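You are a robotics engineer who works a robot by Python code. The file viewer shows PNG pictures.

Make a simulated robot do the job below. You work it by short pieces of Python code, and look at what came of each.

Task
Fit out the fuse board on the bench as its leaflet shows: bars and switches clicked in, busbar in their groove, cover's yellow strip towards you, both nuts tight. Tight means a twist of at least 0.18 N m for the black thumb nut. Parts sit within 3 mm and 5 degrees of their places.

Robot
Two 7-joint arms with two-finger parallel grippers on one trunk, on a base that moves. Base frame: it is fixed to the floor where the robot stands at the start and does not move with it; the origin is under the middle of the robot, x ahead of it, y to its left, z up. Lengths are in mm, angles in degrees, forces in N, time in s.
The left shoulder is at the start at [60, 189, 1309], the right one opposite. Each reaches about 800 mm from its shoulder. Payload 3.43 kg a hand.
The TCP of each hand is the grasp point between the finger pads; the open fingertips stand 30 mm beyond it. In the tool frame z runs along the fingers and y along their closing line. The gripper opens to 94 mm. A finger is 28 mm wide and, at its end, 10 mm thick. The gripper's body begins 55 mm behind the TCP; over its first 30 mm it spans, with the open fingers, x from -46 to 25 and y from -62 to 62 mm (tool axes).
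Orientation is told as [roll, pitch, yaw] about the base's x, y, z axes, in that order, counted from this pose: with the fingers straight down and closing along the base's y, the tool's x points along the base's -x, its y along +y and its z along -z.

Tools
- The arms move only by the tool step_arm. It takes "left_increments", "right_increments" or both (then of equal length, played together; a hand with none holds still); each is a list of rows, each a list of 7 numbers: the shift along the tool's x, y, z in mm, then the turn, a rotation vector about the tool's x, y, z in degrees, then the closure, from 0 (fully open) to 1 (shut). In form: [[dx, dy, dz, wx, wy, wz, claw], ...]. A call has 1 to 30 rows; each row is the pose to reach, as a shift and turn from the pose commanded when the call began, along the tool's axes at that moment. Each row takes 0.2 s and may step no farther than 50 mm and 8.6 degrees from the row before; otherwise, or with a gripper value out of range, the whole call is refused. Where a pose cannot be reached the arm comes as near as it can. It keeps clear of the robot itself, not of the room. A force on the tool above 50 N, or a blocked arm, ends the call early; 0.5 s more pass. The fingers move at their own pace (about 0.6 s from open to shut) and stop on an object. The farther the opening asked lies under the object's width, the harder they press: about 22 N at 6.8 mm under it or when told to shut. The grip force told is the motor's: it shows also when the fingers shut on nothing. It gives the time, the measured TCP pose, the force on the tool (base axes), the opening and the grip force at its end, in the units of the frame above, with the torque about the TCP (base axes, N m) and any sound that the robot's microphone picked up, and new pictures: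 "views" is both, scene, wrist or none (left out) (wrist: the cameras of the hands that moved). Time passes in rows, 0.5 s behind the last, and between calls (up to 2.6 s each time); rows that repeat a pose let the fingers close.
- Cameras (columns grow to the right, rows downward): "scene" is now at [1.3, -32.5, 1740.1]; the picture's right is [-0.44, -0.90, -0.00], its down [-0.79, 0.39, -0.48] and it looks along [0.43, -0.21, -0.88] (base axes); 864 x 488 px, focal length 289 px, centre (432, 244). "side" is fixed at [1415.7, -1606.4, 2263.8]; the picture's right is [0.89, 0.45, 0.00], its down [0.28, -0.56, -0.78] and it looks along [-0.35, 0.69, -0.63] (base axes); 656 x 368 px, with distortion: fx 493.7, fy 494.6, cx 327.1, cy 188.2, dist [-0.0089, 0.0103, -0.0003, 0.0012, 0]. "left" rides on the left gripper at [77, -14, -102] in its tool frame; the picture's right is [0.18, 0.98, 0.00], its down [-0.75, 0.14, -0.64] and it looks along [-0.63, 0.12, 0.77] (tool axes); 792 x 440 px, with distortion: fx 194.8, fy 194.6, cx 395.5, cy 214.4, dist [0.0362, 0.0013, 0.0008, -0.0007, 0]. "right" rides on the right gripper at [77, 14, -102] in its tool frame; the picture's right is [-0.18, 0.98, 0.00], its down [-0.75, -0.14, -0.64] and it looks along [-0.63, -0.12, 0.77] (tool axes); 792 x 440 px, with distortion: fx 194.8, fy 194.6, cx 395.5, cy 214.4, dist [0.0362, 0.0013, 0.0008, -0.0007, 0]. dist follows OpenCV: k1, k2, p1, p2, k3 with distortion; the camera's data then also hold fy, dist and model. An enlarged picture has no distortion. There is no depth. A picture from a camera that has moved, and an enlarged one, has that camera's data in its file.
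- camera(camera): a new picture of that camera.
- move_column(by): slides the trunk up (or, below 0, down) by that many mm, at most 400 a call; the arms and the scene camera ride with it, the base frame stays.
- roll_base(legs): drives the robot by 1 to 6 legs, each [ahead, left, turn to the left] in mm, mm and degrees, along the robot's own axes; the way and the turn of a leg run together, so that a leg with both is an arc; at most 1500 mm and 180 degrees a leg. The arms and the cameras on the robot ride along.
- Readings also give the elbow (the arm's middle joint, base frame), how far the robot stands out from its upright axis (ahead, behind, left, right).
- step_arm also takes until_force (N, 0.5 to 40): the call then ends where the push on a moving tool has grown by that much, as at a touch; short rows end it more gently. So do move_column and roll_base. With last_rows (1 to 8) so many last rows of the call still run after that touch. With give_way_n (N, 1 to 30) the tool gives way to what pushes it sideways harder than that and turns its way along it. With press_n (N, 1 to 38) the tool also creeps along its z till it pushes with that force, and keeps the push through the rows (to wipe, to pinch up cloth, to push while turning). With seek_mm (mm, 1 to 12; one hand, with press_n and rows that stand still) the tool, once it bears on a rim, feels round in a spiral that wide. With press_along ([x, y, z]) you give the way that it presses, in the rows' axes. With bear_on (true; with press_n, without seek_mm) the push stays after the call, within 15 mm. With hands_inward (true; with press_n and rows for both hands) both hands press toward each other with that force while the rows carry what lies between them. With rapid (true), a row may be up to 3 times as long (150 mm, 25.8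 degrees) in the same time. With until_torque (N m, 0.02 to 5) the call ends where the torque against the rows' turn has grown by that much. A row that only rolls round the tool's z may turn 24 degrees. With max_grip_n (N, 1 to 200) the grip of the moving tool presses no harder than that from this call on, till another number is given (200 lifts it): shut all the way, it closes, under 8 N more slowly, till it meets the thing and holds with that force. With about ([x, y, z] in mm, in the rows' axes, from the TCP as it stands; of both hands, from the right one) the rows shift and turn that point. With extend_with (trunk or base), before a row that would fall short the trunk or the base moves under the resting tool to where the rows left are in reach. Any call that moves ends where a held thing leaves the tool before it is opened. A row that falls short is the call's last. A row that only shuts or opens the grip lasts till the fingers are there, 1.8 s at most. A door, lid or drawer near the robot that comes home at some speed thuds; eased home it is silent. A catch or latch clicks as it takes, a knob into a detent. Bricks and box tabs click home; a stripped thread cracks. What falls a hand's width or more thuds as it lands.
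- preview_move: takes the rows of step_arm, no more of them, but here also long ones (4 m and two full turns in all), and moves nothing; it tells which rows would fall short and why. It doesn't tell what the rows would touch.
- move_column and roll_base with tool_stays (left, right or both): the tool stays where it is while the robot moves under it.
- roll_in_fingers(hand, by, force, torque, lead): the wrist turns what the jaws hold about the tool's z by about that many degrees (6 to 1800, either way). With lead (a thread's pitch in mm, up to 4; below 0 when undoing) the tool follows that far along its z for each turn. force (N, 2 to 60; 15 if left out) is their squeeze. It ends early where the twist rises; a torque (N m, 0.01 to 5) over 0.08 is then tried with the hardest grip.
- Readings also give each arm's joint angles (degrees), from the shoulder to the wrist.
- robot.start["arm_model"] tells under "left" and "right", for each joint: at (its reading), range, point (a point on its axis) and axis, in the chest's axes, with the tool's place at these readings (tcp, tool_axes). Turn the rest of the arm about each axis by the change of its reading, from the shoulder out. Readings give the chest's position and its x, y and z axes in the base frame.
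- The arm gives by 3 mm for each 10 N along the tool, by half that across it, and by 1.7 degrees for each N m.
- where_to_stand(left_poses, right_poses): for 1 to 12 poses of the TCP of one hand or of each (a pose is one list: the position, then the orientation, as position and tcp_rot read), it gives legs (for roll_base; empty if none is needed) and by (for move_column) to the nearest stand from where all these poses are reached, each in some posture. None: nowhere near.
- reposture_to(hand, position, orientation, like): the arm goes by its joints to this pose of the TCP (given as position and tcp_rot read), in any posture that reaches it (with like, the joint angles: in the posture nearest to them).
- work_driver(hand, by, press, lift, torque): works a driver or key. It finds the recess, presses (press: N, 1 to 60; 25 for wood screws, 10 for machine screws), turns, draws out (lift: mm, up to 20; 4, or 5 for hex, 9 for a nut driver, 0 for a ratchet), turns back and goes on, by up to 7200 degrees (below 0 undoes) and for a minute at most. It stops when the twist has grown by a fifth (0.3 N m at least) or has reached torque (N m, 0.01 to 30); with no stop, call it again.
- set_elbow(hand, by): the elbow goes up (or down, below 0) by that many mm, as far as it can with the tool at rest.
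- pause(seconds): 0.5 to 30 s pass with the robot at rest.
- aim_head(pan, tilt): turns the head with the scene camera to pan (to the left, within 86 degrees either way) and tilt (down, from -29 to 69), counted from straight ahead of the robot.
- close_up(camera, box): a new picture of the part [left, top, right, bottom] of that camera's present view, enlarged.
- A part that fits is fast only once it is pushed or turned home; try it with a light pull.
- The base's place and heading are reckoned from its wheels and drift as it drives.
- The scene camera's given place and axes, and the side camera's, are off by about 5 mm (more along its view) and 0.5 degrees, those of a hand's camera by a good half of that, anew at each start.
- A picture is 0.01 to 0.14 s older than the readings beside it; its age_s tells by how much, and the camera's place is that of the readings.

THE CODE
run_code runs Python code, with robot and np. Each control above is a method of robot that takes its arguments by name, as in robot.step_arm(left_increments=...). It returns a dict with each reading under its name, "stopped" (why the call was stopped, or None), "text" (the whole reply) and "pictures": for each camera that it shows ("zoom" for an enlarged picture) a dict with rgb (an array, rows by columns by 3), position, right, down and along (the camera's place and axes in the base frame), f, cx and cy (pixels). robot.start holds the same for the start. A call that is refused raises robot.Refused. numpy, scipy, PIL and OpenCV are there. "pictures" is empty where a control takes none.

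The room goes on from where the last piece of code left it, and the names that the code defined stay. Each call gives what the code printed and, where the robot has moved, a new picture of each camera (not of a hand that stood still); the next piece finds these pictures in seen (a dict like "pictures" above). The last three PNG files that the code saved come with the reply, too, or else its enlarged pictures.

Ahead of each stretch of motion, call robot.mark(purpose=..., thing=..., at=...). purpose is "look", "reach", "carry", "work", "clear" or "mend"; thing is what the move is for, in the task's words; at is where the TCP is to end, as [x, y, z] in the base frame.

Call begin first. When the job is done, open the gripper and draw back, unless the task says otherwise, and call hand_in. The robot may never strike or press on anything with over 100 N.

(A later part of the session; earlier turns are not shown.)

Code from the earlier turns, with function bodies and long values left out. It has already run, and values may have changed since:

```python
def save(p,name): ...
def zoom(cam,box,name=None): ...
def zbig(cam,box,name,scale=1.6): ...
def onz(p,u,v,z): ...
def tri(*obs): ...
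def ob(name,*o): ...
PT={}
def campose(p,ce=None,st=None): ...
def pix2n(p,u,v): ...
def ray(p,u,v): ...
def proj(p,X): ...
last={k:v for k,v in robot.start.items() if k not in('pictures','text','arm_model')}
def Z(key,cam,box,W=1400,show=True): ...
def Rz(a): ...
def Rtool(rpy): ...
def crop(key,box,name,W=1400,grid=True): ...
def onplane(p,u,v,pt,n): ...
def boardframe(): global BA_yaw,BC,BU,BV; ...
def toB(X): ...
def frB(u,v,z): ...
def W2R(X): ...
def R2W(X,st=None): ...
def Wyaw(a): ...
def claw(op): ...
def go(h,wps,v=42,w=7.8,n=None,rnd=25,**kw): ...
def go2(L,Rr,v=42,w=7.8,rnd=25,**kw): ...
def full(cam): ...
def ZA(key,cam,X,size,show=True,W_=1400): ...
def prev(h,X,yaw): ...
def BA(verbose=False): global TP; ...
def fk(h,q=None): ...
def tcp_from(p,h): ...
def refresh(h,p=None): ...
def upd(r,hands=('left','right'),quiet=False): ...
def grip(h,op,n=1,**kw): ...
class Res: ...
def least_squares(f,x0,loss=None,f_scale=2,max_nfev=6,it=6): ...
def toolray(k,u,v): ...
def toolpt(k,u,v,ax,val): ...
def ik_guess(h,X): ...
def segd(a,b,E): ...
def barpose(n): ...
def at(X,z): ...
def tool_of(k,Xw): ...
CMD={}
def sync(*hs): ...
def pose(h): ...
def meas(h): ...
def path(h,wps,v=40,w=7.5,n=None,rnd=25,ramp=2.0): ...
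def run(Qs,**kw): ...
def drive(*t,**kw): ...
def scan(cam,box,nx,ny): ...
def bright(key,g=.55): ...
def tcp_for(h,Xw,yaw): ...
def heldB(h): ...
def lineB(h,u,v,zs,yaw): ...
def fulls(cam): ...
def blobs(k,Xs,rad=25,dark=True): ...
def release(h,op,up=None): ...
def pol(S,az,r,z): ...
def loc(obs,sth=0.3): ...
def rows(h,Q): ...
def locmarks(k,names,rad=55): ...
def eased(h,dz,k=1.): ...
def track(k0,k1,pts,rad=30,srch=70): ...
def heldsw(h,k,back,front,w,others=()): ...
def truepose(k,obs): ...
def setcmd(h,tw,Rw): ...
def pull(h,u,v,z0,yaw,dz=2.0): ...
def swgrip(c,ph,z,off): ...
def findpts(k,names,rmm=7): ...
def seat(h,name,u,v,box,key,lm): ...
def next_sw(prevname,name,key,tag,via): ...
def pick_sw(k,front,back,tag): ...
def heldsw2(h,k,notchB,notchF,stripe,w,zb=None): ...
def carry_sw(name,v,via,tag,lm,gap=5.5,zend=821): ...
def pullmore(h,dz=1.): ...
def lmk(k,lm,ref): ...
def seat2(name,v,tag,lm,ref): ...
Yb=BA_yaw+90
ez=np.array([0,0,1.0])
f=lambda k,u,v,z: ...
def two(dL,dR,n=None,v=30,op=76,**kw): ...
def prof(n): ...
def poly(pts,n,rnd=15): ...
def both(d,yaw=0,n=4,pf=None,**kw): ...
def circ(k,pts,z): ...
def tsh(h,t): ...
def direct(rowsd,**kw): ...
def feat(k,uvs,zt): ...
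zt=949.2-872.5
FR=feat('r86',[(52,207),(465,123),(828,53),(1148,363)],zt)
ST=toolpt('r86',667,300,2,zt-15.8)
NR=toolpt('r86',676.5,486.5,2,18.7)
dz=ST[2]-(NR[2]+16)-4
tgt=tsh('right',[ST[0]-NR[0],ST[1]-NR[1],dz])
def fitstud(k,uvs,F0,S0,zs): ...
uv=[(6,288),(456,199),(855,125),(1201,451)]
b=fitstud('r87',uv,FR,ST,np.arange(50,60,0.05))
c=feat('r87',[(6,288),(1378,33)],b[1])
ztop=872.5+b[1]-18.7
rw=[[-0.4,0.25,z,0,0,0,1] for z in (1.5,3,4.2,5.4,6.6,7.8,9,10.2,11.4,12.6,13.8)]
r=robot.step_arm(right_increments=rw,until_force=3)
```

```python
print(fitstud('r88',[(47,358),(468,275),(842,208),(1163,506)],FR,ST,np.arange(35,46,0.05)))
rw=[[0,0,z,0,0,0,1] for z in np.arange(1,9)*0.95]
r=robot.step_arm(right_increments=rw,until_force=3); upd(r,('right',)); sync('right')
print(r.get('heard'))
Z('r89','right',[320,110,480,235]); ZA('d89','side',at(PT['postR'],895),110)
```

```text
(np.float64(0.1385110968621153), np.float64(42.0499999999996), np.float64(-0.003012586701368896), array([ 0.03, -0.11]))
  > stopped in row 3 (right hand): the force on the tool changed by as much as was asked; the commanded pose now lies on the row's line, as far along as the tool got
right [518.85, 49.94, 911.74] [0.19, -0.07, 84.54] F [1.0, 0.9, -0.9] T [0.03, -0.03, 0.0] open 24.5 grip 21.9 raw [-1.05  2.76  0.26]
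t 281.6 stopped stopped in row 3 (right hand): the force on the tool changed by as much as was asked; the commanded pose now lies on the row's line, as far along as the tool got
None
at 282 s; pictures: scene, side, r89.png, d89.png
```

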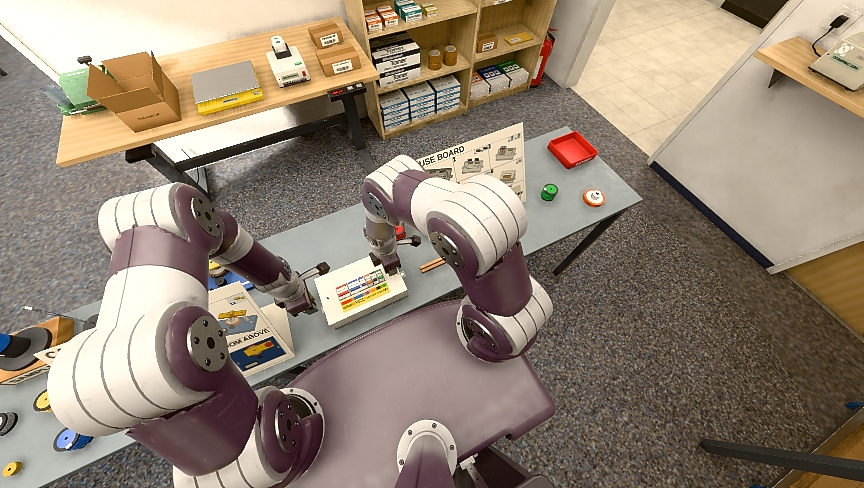

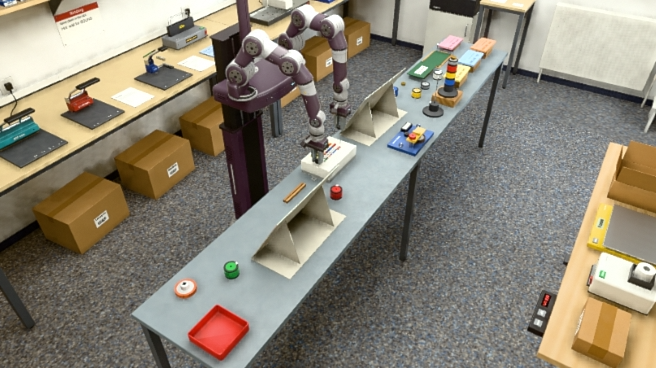

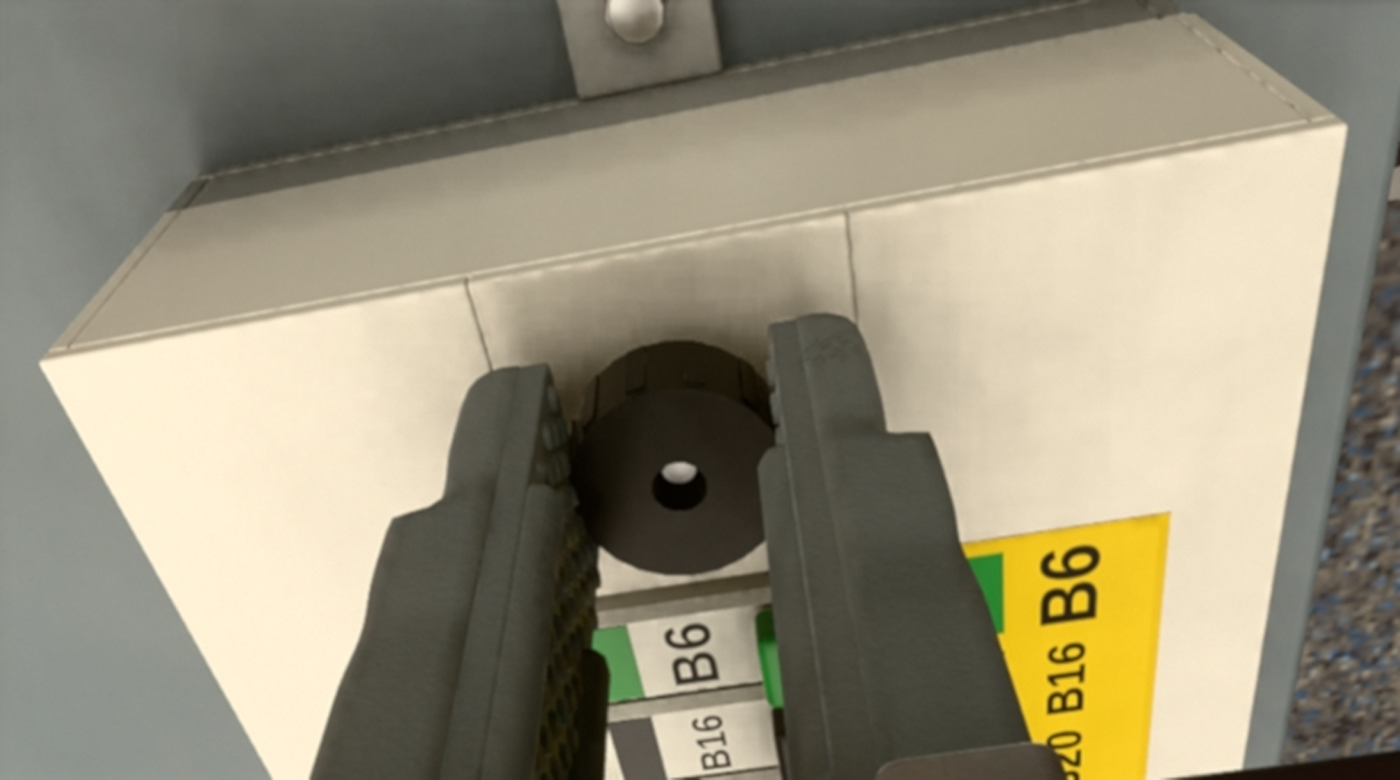

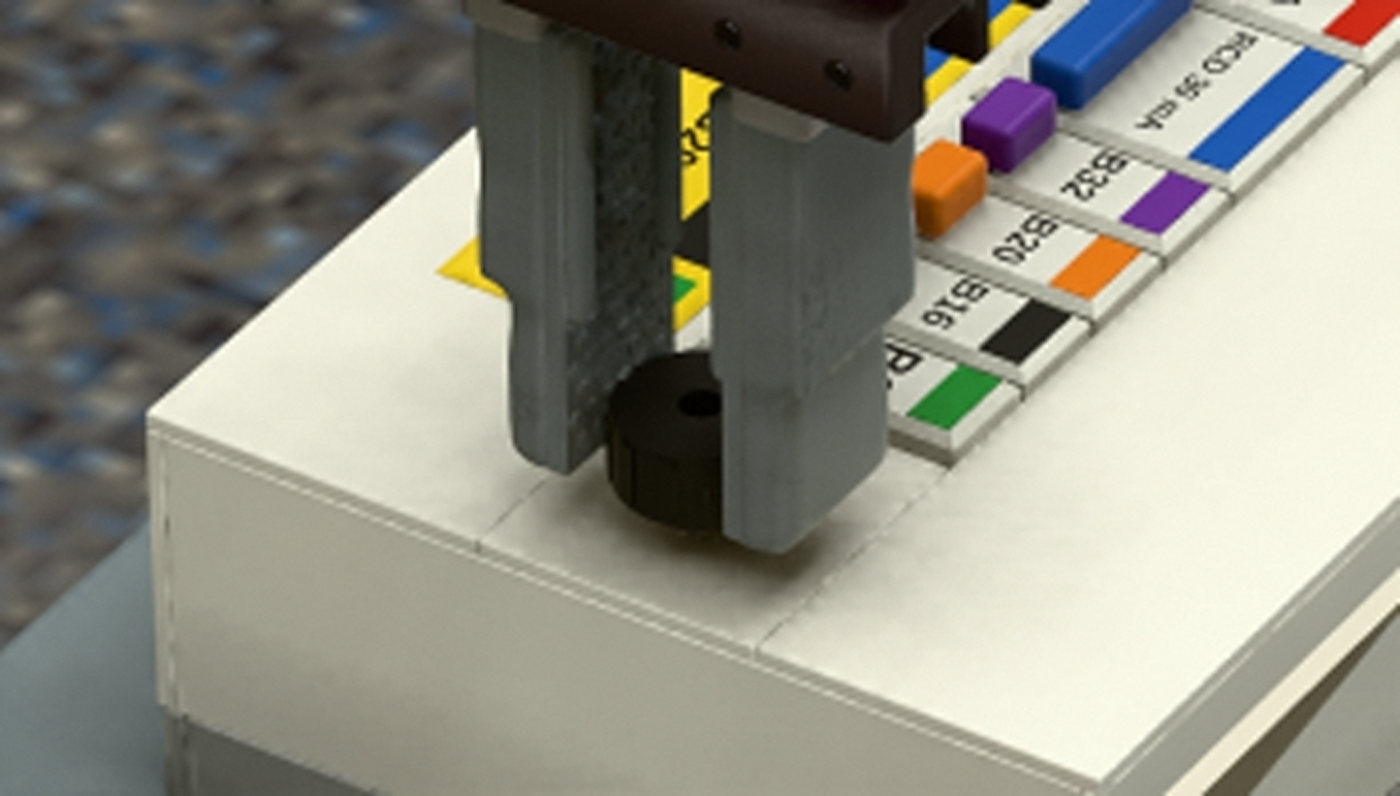

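```python
print(fitstud('r89',[(39,361),(466,279),(846,212),(1170,512)],FR,ST,np.arange(35,46,0.05)))
robot.mark(purpose='work',thing='right black thumb nut',at=[float(x) for x in (CMD['right'][:3]-4.5*ez)])
r=robot.roll_in_fingers(hand='right',by=360,force=15,torque=0.28,lead=1.25); print(r['text'][:1500]); upd(r,('right',))
Z('r90','right',[320,110,480,235]); ZA('d90','side',at(PT['postR'],895),110)
```

```text
(np.float64(0.13899905562863799), np.float64(39.74999999999973), np.float64(0.08324224662598466), array([0.51, 0.11]))
time_s: 293.6
left_position: [514.7, 298.5, 960.5]
left_tcp_rot: [0.2, 0.2, 85.0]
left_force: [-0.2, -0.4, 0.3]
left_mean force: [0.06, 0.02, -0.23]
left_torque: [0.0, 0.02, -0.01]
left_opening: 23.5
left_gripper_force: 22.4
left_joint angles: [-5.4, 31.2, 49.0, 95.6, 4.2, 4.3, 91.5]
left_elbow: [459.4, 311.8, 1431.1]
right_position: [517.2, 51.9, 911.3]
right_tcp_rot: [0.4, 0.3, -95.3]
right_force: [1.0, -0.7, 1.6]
right_mean force: [0.53, 0.14, -0.19]
right_torque: [0.01, 0.01, 0.03]
right_opening: 38.6
right_gripper_force: 0.1
right_joint angles: [-17.6, 38.7, 57.1, 73.4, 0.9, 10.3, 106.8]
right_elbow: [431.2, 34.3, 1379.3]
trunk travel left (down, up): [-876.0, 114.0]
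robot x, y, heading: [139.1, 173.4, -5.5]
stands out: [434.0, 259.0, 260.0, 271.0]
chest position: [143.3, 173.4, 1304.1]
chest axes: [[0.9956, -0.0938, -0.0017], [0.0938, 0.9956, -0.0002], [0.0017, 0.0001, 1.0]]
head pan, tilt: [-26.4, 61.3]
fingers rolled: 360.0
strokes: 3
  > left_mean force: [0.06, 0.02, -0.23]
  > right_mean force: [0.53, 0.14, -0.19]
  > fingers rolled: 360.0
  > strokes: 3
right [518.25, 51.32, 912.27] [0.35, 0.26, -95.5] F [1.0, -0.7, 1.6] T [0.01, 0.01, 0.03] open 38.6 grip 0.1 raw [-1.05  0.58 -0.97]
t 293.6 stopped None
at 294 s; pictures: scene, right, side, r90.png, d90.png
```

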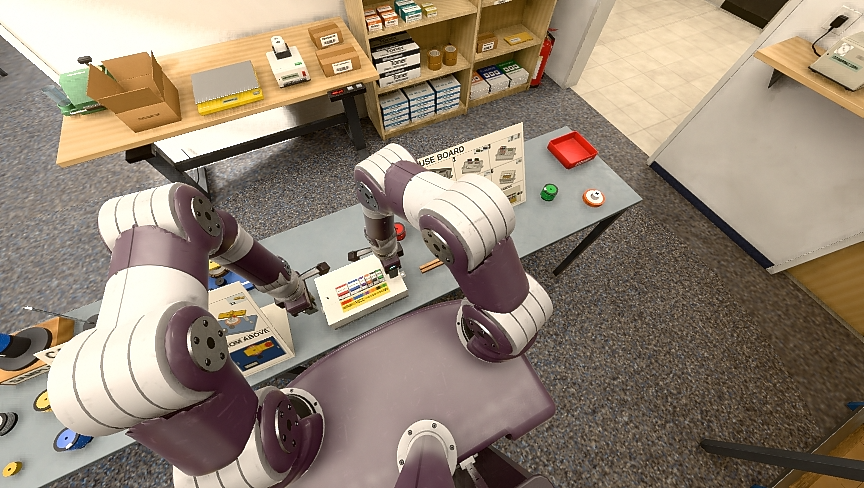

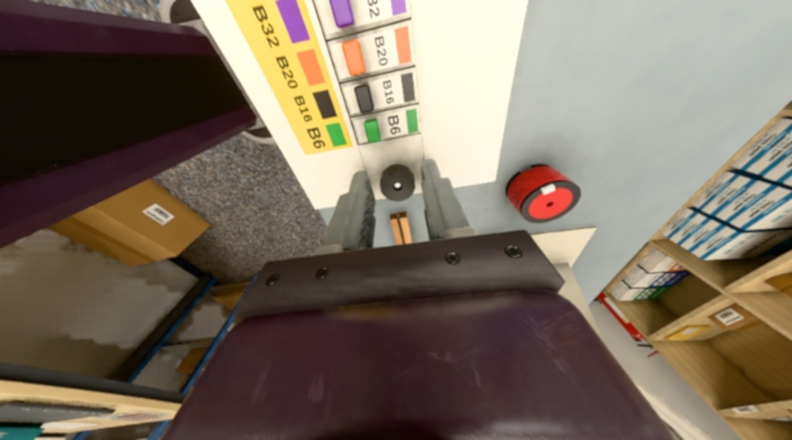

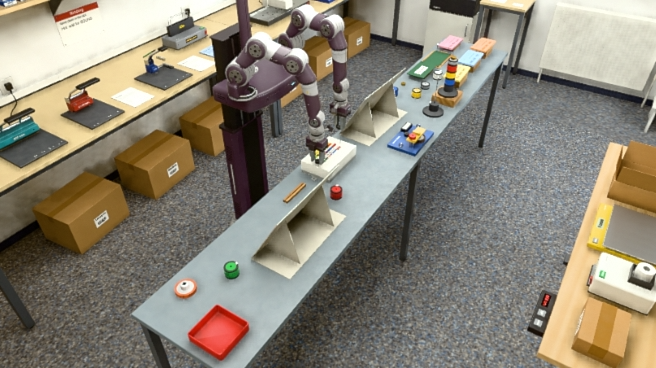

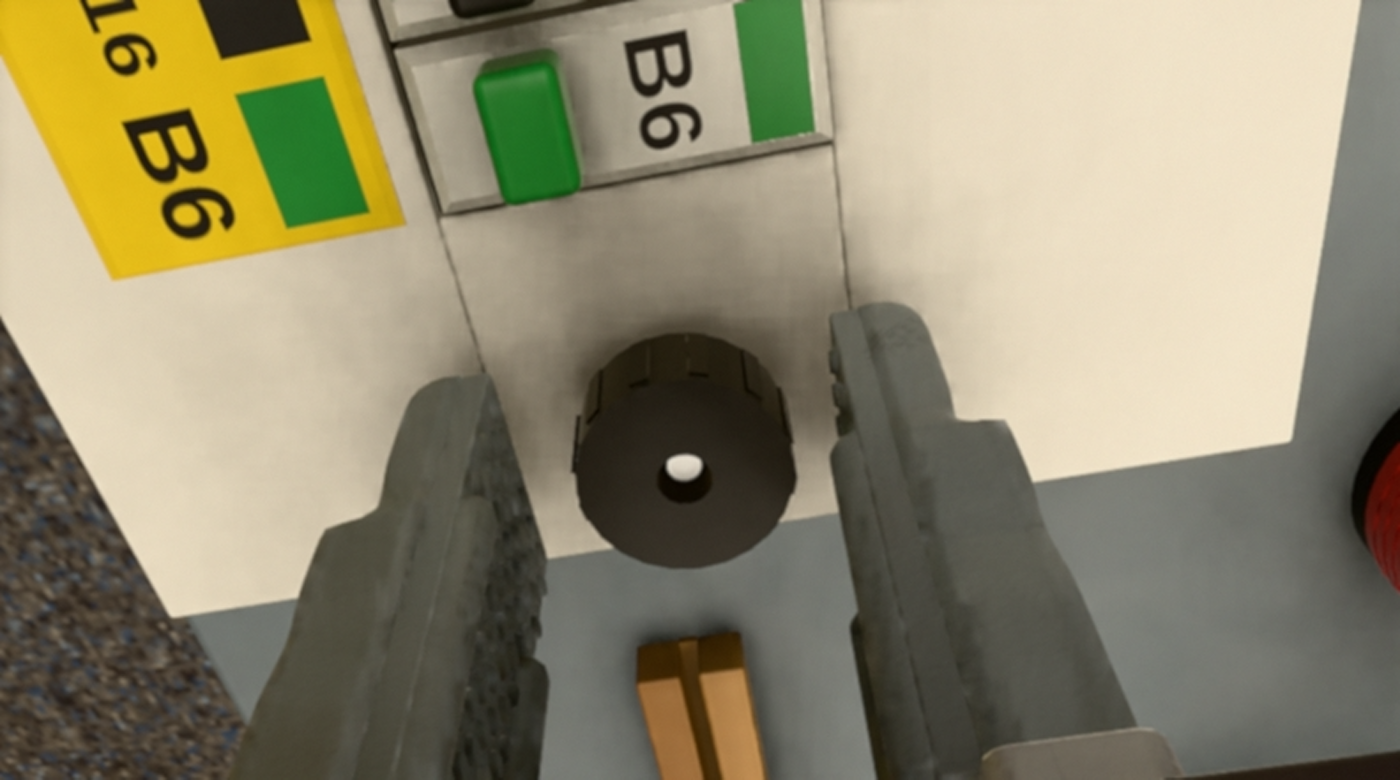

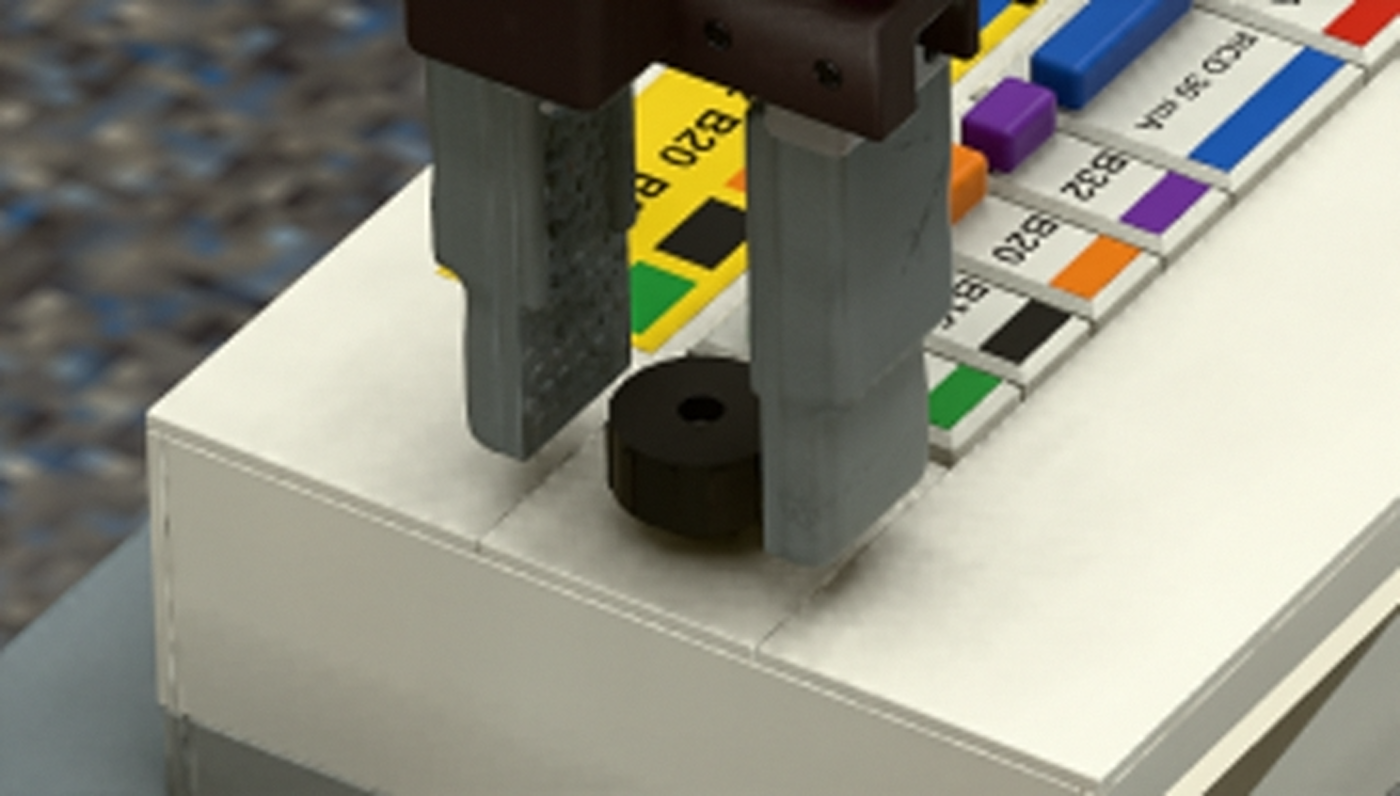

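```python
r=robot.roll_in_fingers(hand='right',by=1800,force=15,torque=0.28,lead=1.1); print(r['text'][r['text'].find('head pan'):],r['stopped']); upd(r,('right',))
Z('r91','right',[320,110,480,235]); ZA('d91','side',at(PT['postR'],895),110)
```

```text
head pan, tilt: [-26.4, 61.3]
fingers rolled: 40.0
strokes: 2
stopped: it has come off its thread and is still held it has come off its thread and is still held
  > fingers rolled: 40.0
  > strokes: 2
  > stopped: it has come off its thread and is still held
right [519.39, 51.53, 911.06] [-0.08, -0.11, 44.61] F [2.1, 0.2, 0.8] T [0.01, 0.02, 0.01] open 24.5 grip 13.8 raw [-1.29  0.27  0.74]
t 300.5 stopped it has come off its thread and is still held
at 301 s; pictures: scene, right, side, r91.png, d91.png
```

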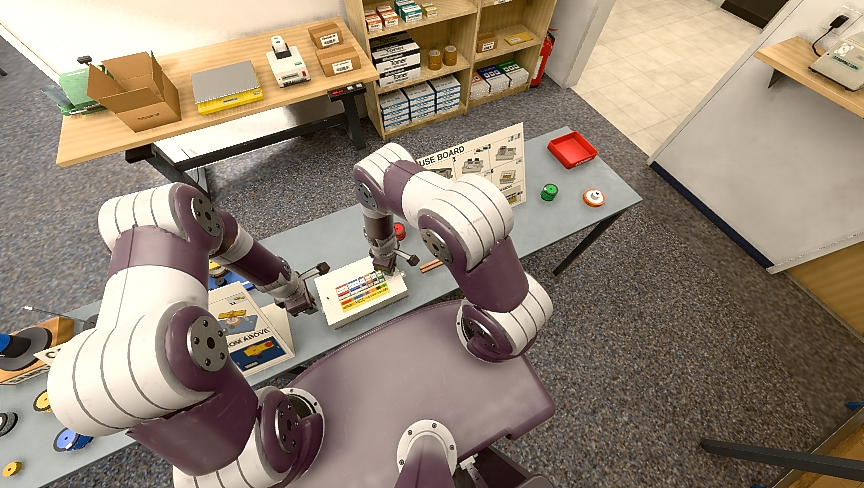

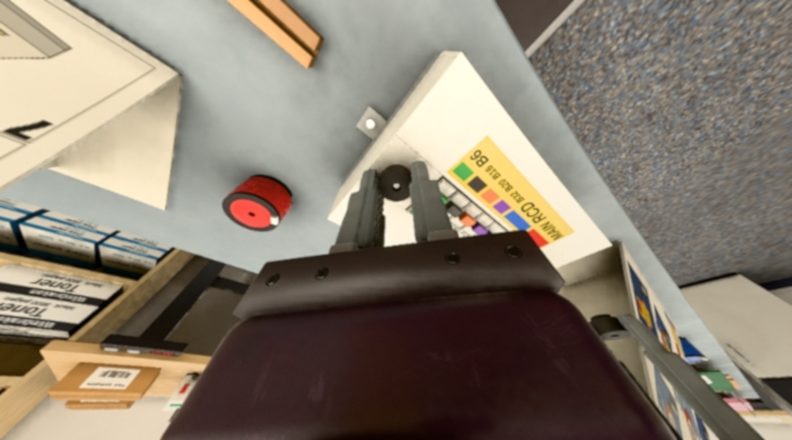

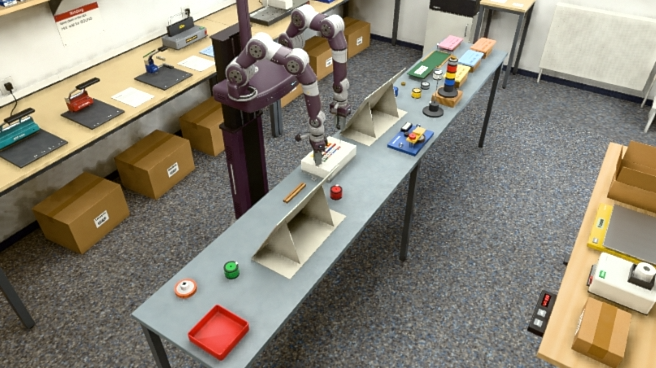

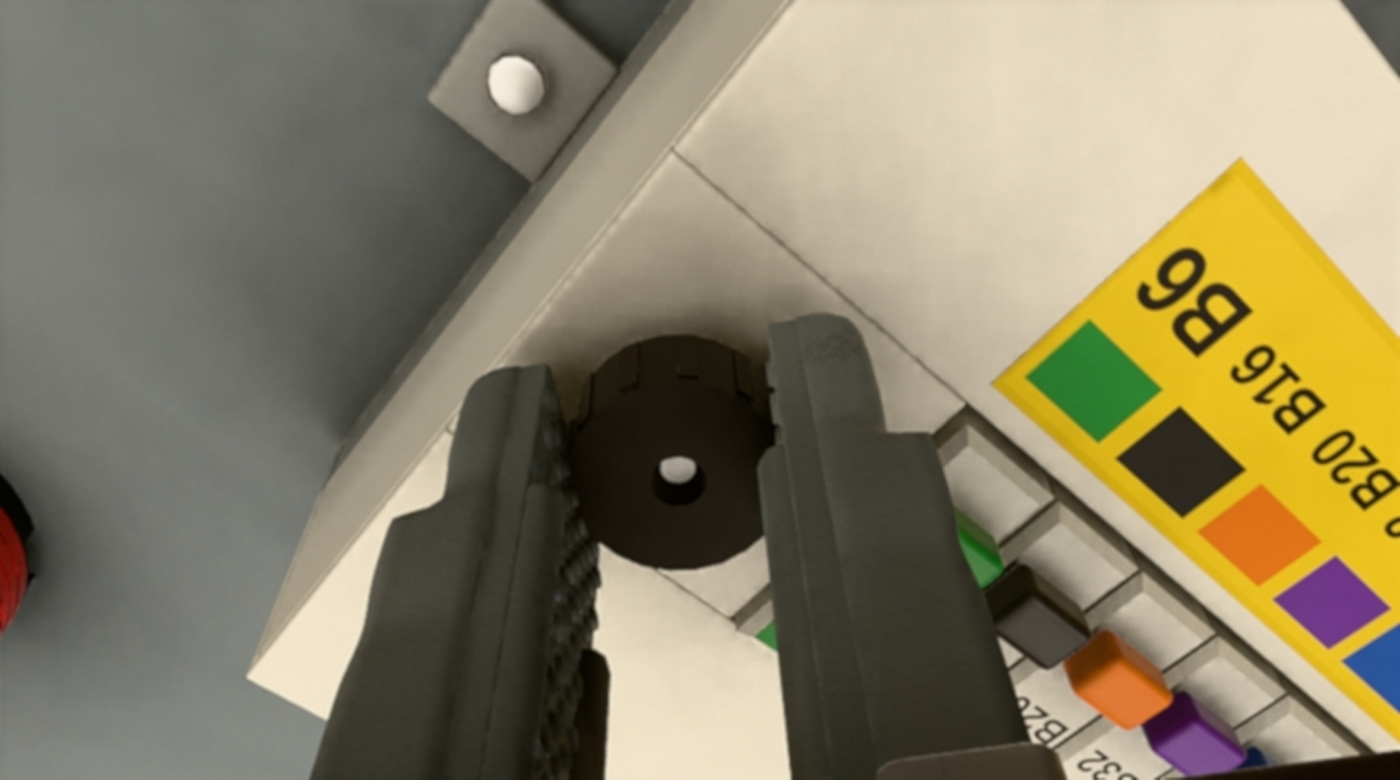

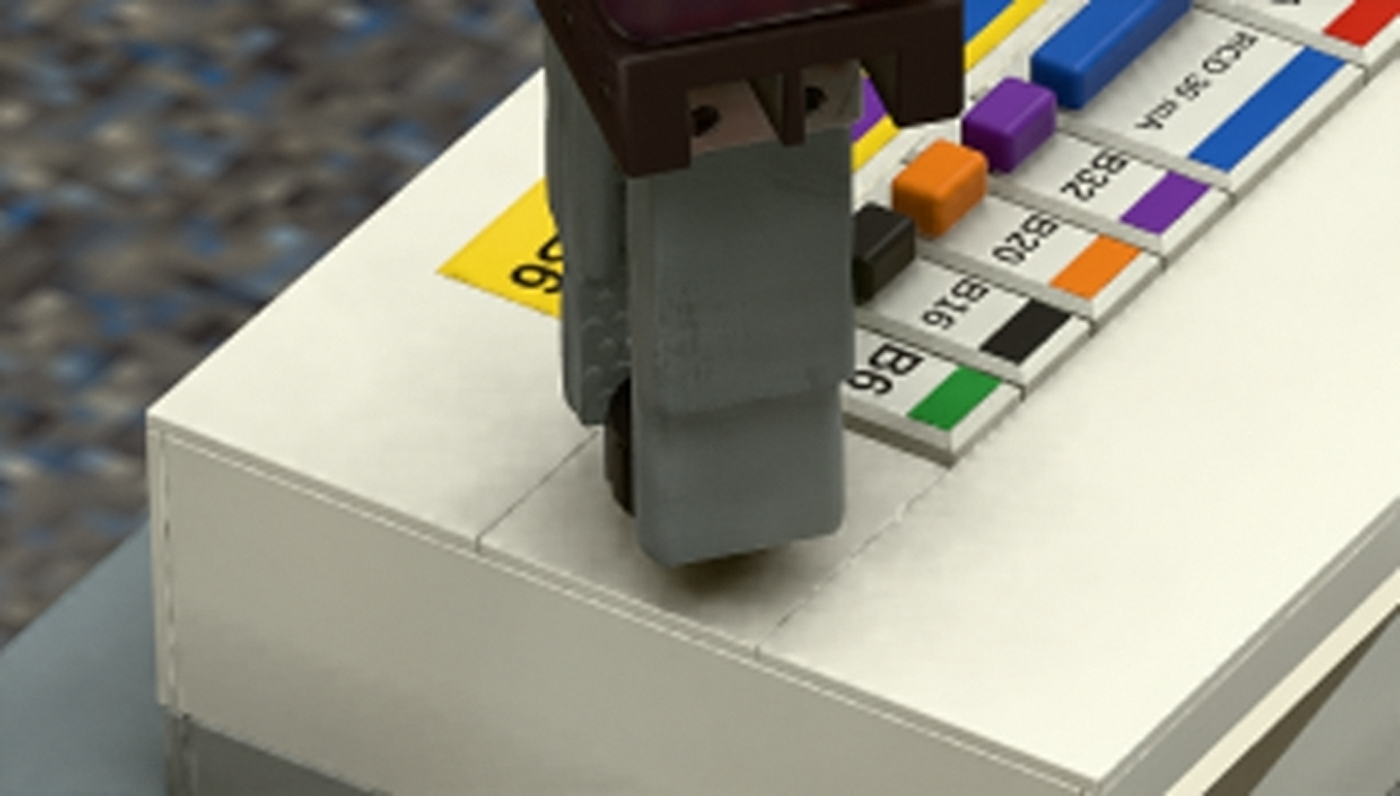

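```python
def ramp(tot,mx=23.8):
    n=int(np.ceil(abs(tot)/mx+1.0)); w=np.ones(n); w[0]=w[-1]=0.5
    return np.cumsum(w)/w.sum()*tot
def turn(h,deg,ut=0.1,g=14,lead=1.0,dxy=(0,0)):
    r=robot.step_arm(**{h+'_increments':[[0,0,float(a/360*lead),0,0,float(a),1] for a in ramp(deg)]},until_torque=ut,max_grip_n=g)
    upd(r,(h,)); print('   allow',r[h+" joints allow a turn about the tool's z of"],r.get('heard')); return r
def regrip(h,deg,g=14,d=(0,0,0)):
    c=1-33.0/94; A=ramp(-deg)
    rw=[[0,0,0,0,0,0,c]]+[[*(np.array(d,float)*a/A[-1]).tolist(),0,0,float(a),c] for a in A]+[[*map(float,d),0,0,float(A[-1]),1]]
    r=robot.step_arm(**{h+'_increments':rw},max_grip_n=g); upd(r,(h,)); return r
print(last["right joints allow a turn about the tool's z of"])
try:
    r=turn('right',185)
except robot.Refused as e:
    print('refused',e)
Z('r92','right',[365,160,430,210]); ZA('d92','side',at(PT['postR'],895),110)
```

```text
[240.0, -100.0]
right [519.51, 52.1, 912.18] [0.18, 0.13, -140.45] F [1.1, 1.2, 2.4] T [-0.02, -0.07, -0.01] open 24.4 grip 13.6 raw [-1.61 -0.4  -0.88]
t 302.7 stopped None
   allow [20.0, -320.0] None
at 303 s; pictures: scene, right, side, r92.png, d92.png
```

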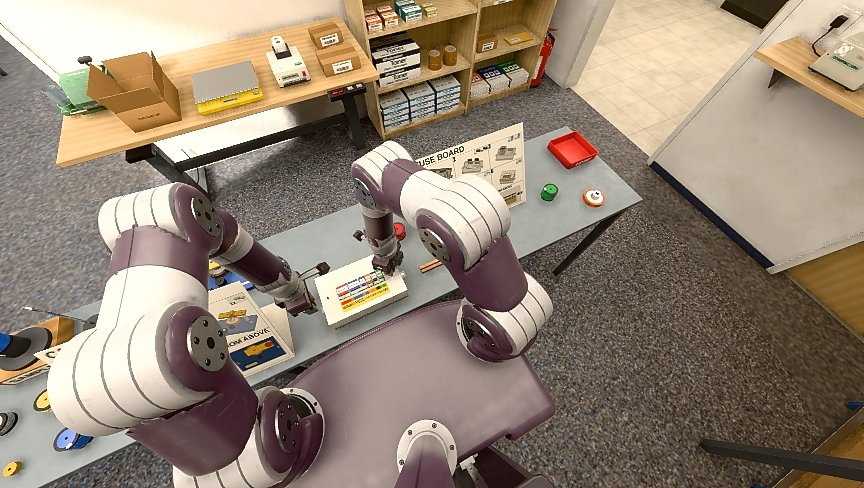

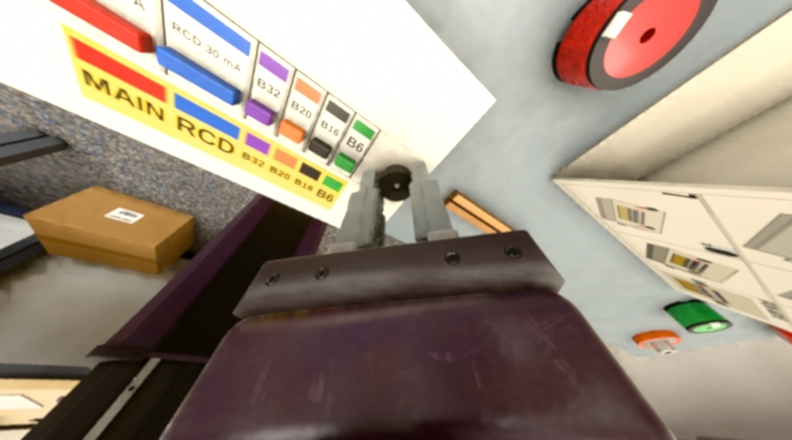

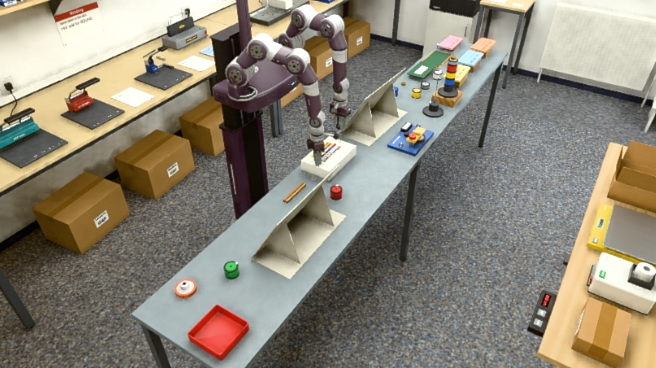

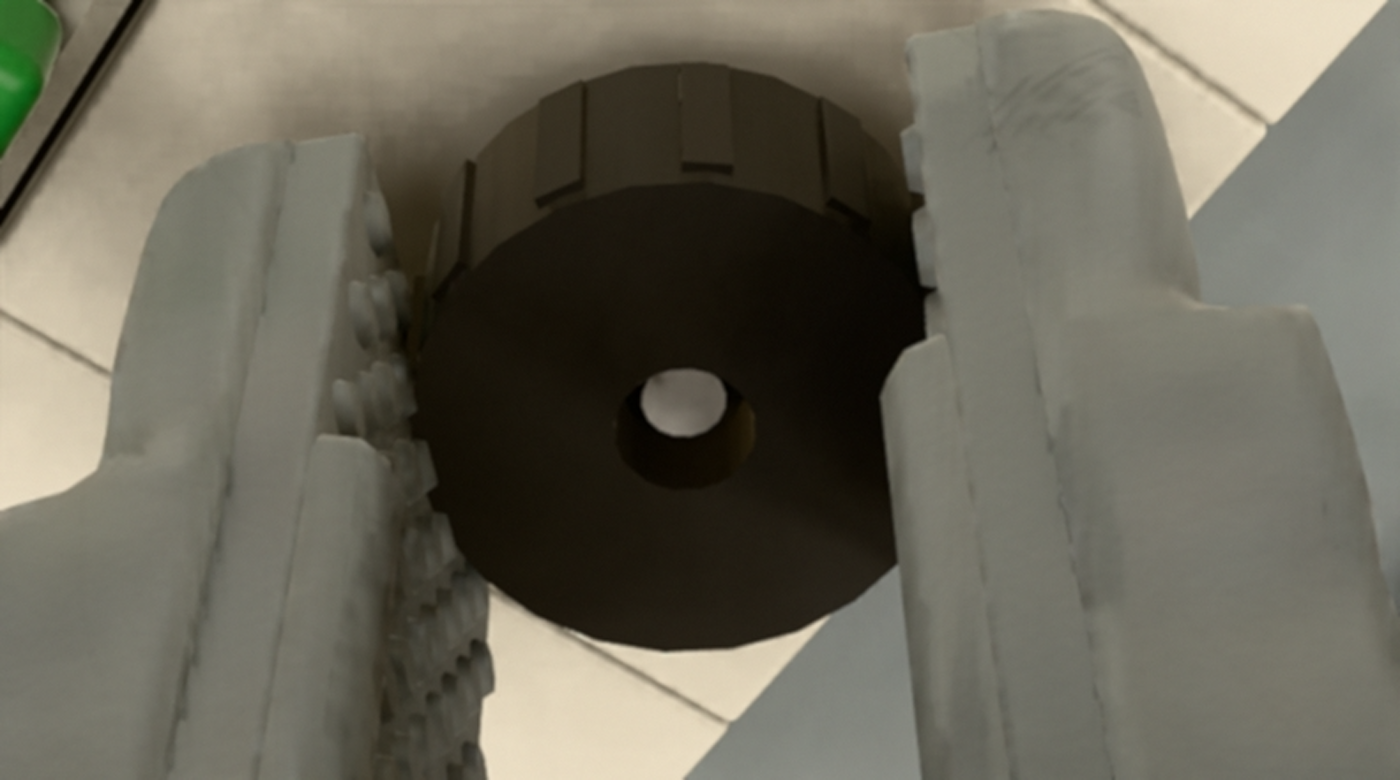

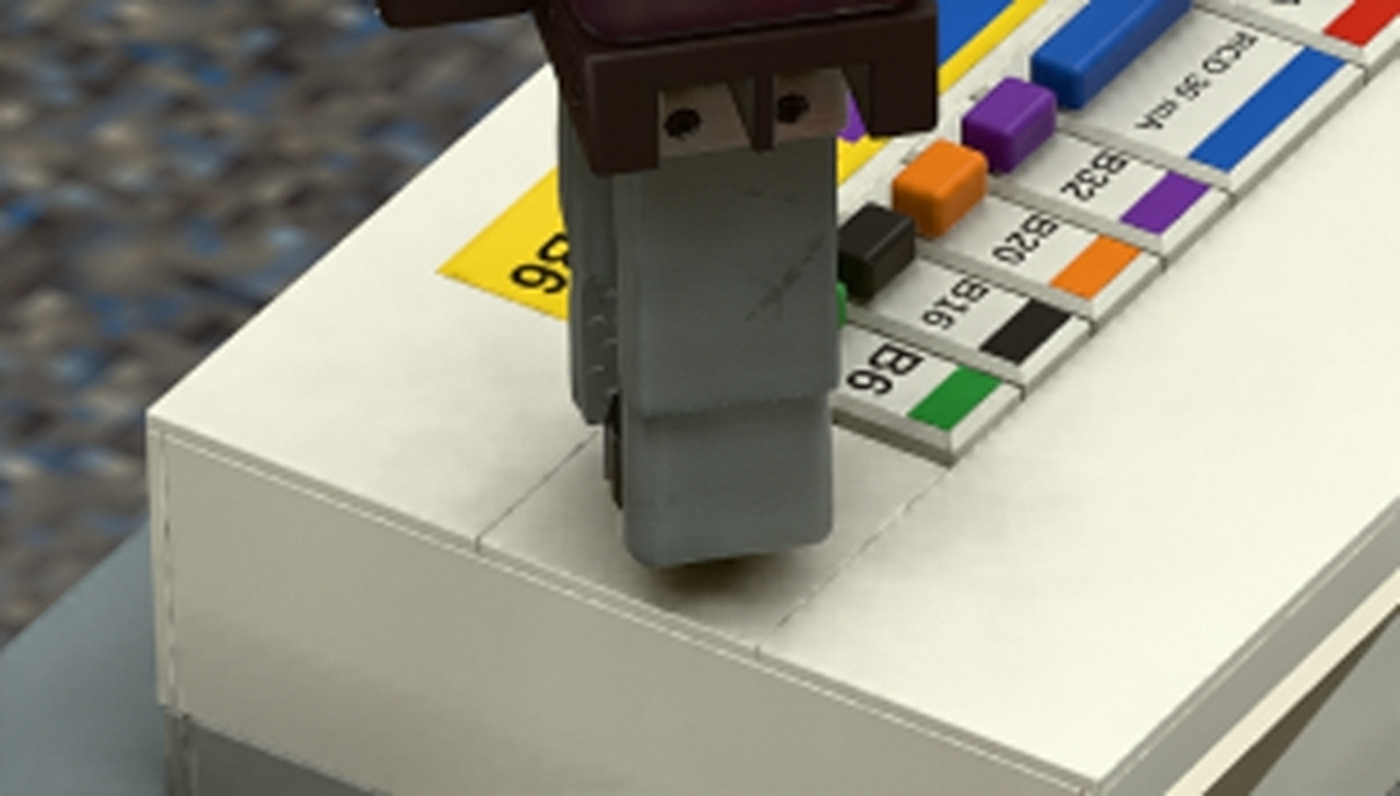

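```python
for i in range(3):
    r=regrip('right',295)
    if r['stopped'] or not 22<r['right_opening']<28: print('check',r['stopped']); break
    r=turn('right',295)
    if r['stopped']: break
Z('r93','right',[365,160,430,210]); ZA('d93','side',at(PT['postR'],895),110)
```

```text
right [518.83, 51.52, 910.12] [0.19, -0.27, 154.81] F [-1.1, -0.3, 0.8] T [0.0, 0.07, 0.0] open 24.6 grip 12.9 raw [-0.63  0.88  0.28]
t 307.1 stopped None
right [517.57, 51.03, 910.8] [0.0, 0.0, -140.23] F [1.7, 1.0, 0.3] T [0.01, -0.01, -0.01] open 24.6 grip 11.9 raw [ 0.53  0.97 -1.3 ]
t 310.3 stopped None
   allow [20.0, -320.0] None
right [518.15, 51.9, 910.56] [-0.1, -0.25, 154.87] F [-1.3, 2.7, 0.2] T [0.02, -0.02, 0.0] open 25.0 grip 12.8 raw [0.05 0.8  0.74]
t 314.9 stopped None
right [517.85, 51.05, 909.55] [0.09, -0.05, -140.31] F [-0.2, -2.2, 0.4] T [0.01, -0.02, 0.0] open 25.0 grip 12.5 raw [-0.25  0.25  0.05]
t 318.1 stopped None
   allow [20.0, -320.0] None
right [518.27, 52.77, 909.34] [-0.19, -0.36, 154.56] F [-2.7, 1.3, -0.6] T [0.02, 0.05, 0.0] open 23.5 grip 11.9 raw [-0.27  1.23  0.06]
t 322.4 stopped None
  > stopped in row 14 (right hand): the torque grew by the amount asked; the commanded pose is now the measured one
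right [518.83, 51.53, 909.83] [0.07, -0.04, -116.96] F [-0.5, 0.8, 0.7] T [0.15, 0.06, -0.15] open 23.4 grip 12.4 raw [ 0.07  0.77 -0.93]
t 325.6 stopped stopped in row 14 (right hand): the torque grew by the amount asked; the commanded pose is now the measured one
   allow [200.0, -360.0] None
at 326 s; pictures: scene, right, side, r93.png, d93.png
```

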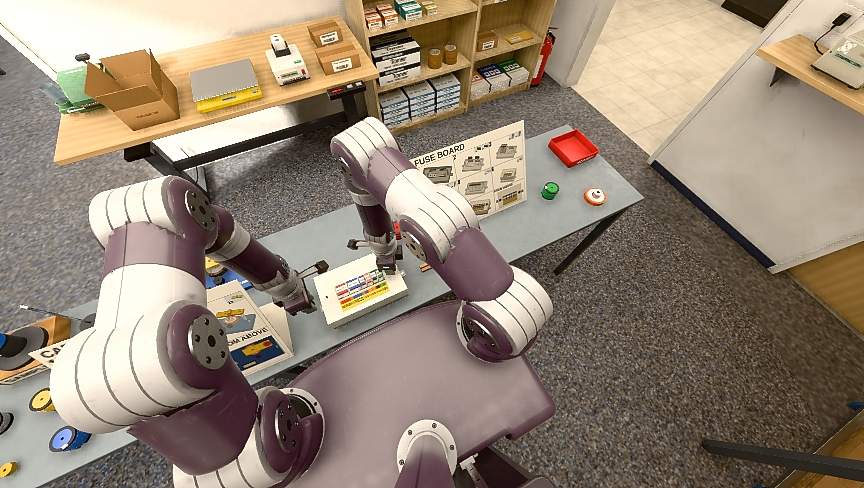

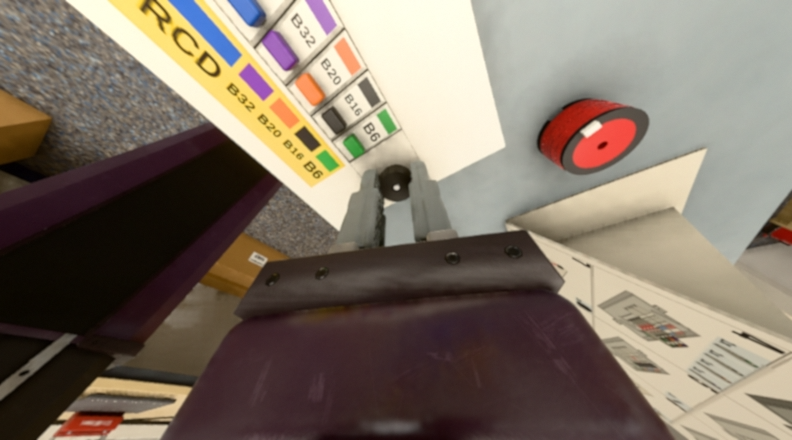

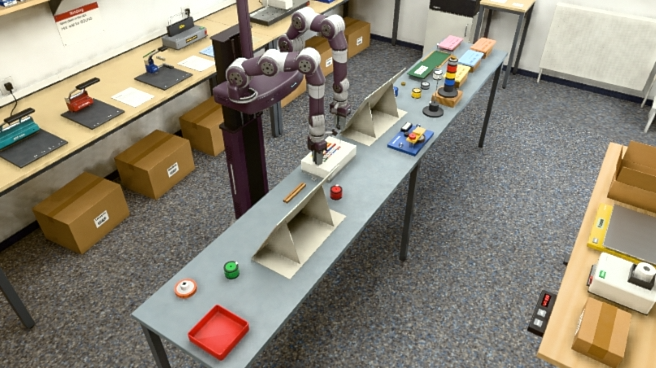

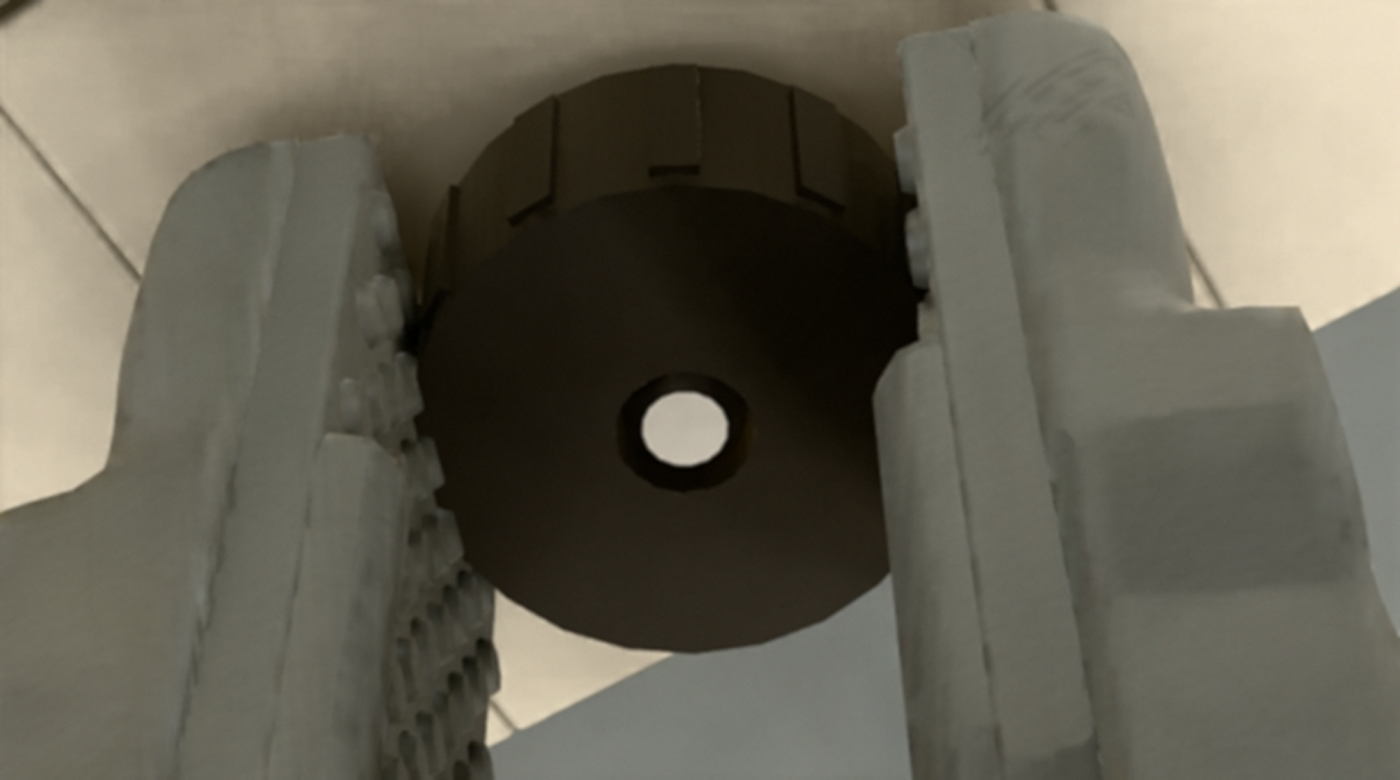

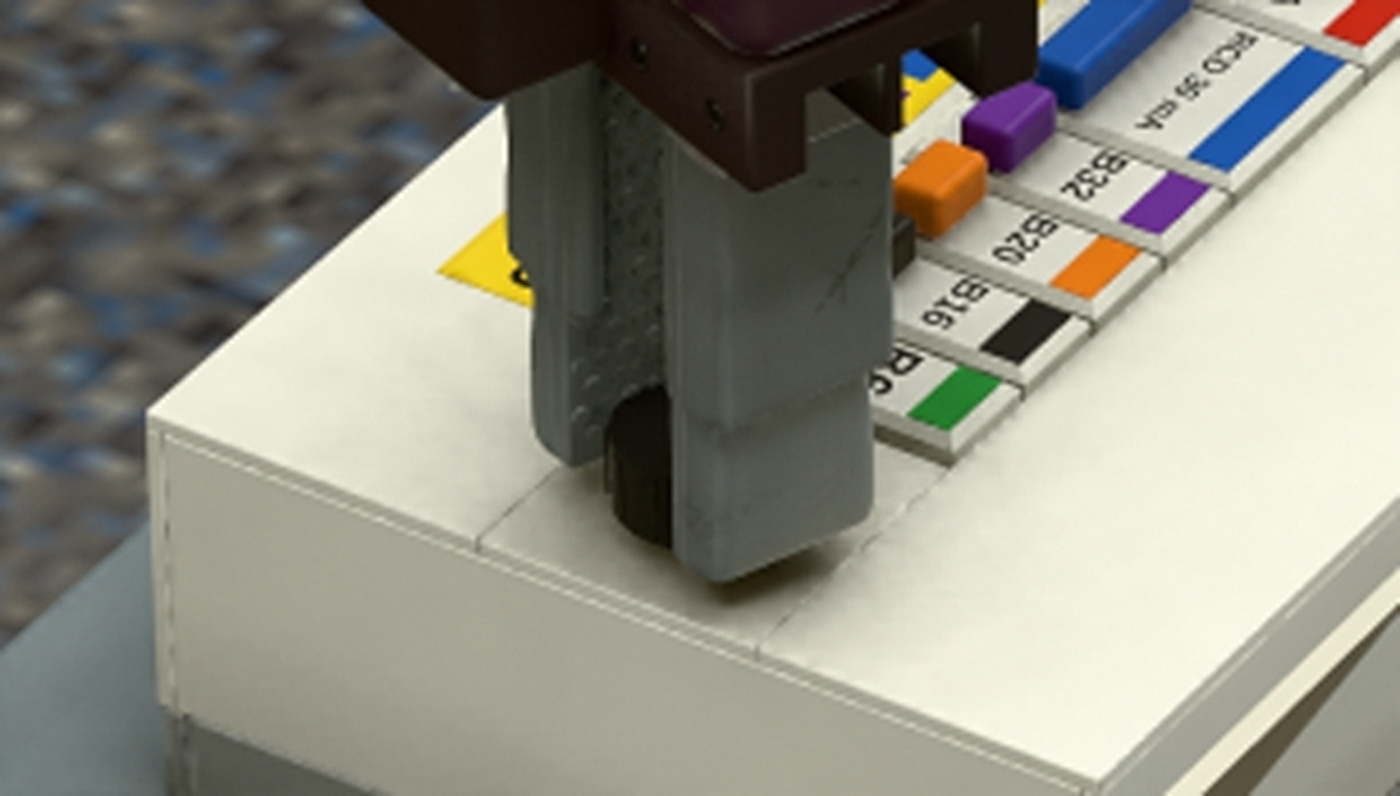

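```python
def tighten(h,deg,ut,step=3.0):
    n=int(np.ceil(deg/step)); A=np.arange(1,n+1)/n*deg
    r=robot.step_arm(**{h+'_increments':[[0,0,0,0,0,float(a),1] for a in A]},until_torque=ut,max_grip_n=200)
    upd(r,(h,)); print('   allow',r[h+" joints allow a turn about the tool's z of"],r.get('heard'),r[h+'_joint angles']); return r
print(last['right_joint angles'],last['trunk travel left (down, up)'])
r=tighten('right',12,0.5)
Z('r94','right',[365,160,430,210])
```

```text
[-17.8, 66.5, 1.5, 112.0, 58.1, -0.1, 71.2] [-867.0, 123.0]
right [518.16, 52.03, 908.39] [0.19, -0.02, -128.34] F [-0.2, 2.3, 1.3] T [0.06, -0.01, 0.3] open 23.5 grip 20.8 raw [0.64 0.17 0.51]
t 327.3 stopped None
   allow [190.0, -360.0] None [-17.7, 66.0, 2.5, 111.4, 63.7, -0.1, 76.9]
at 327 s; pictures: scene, right, side, r94.png
```

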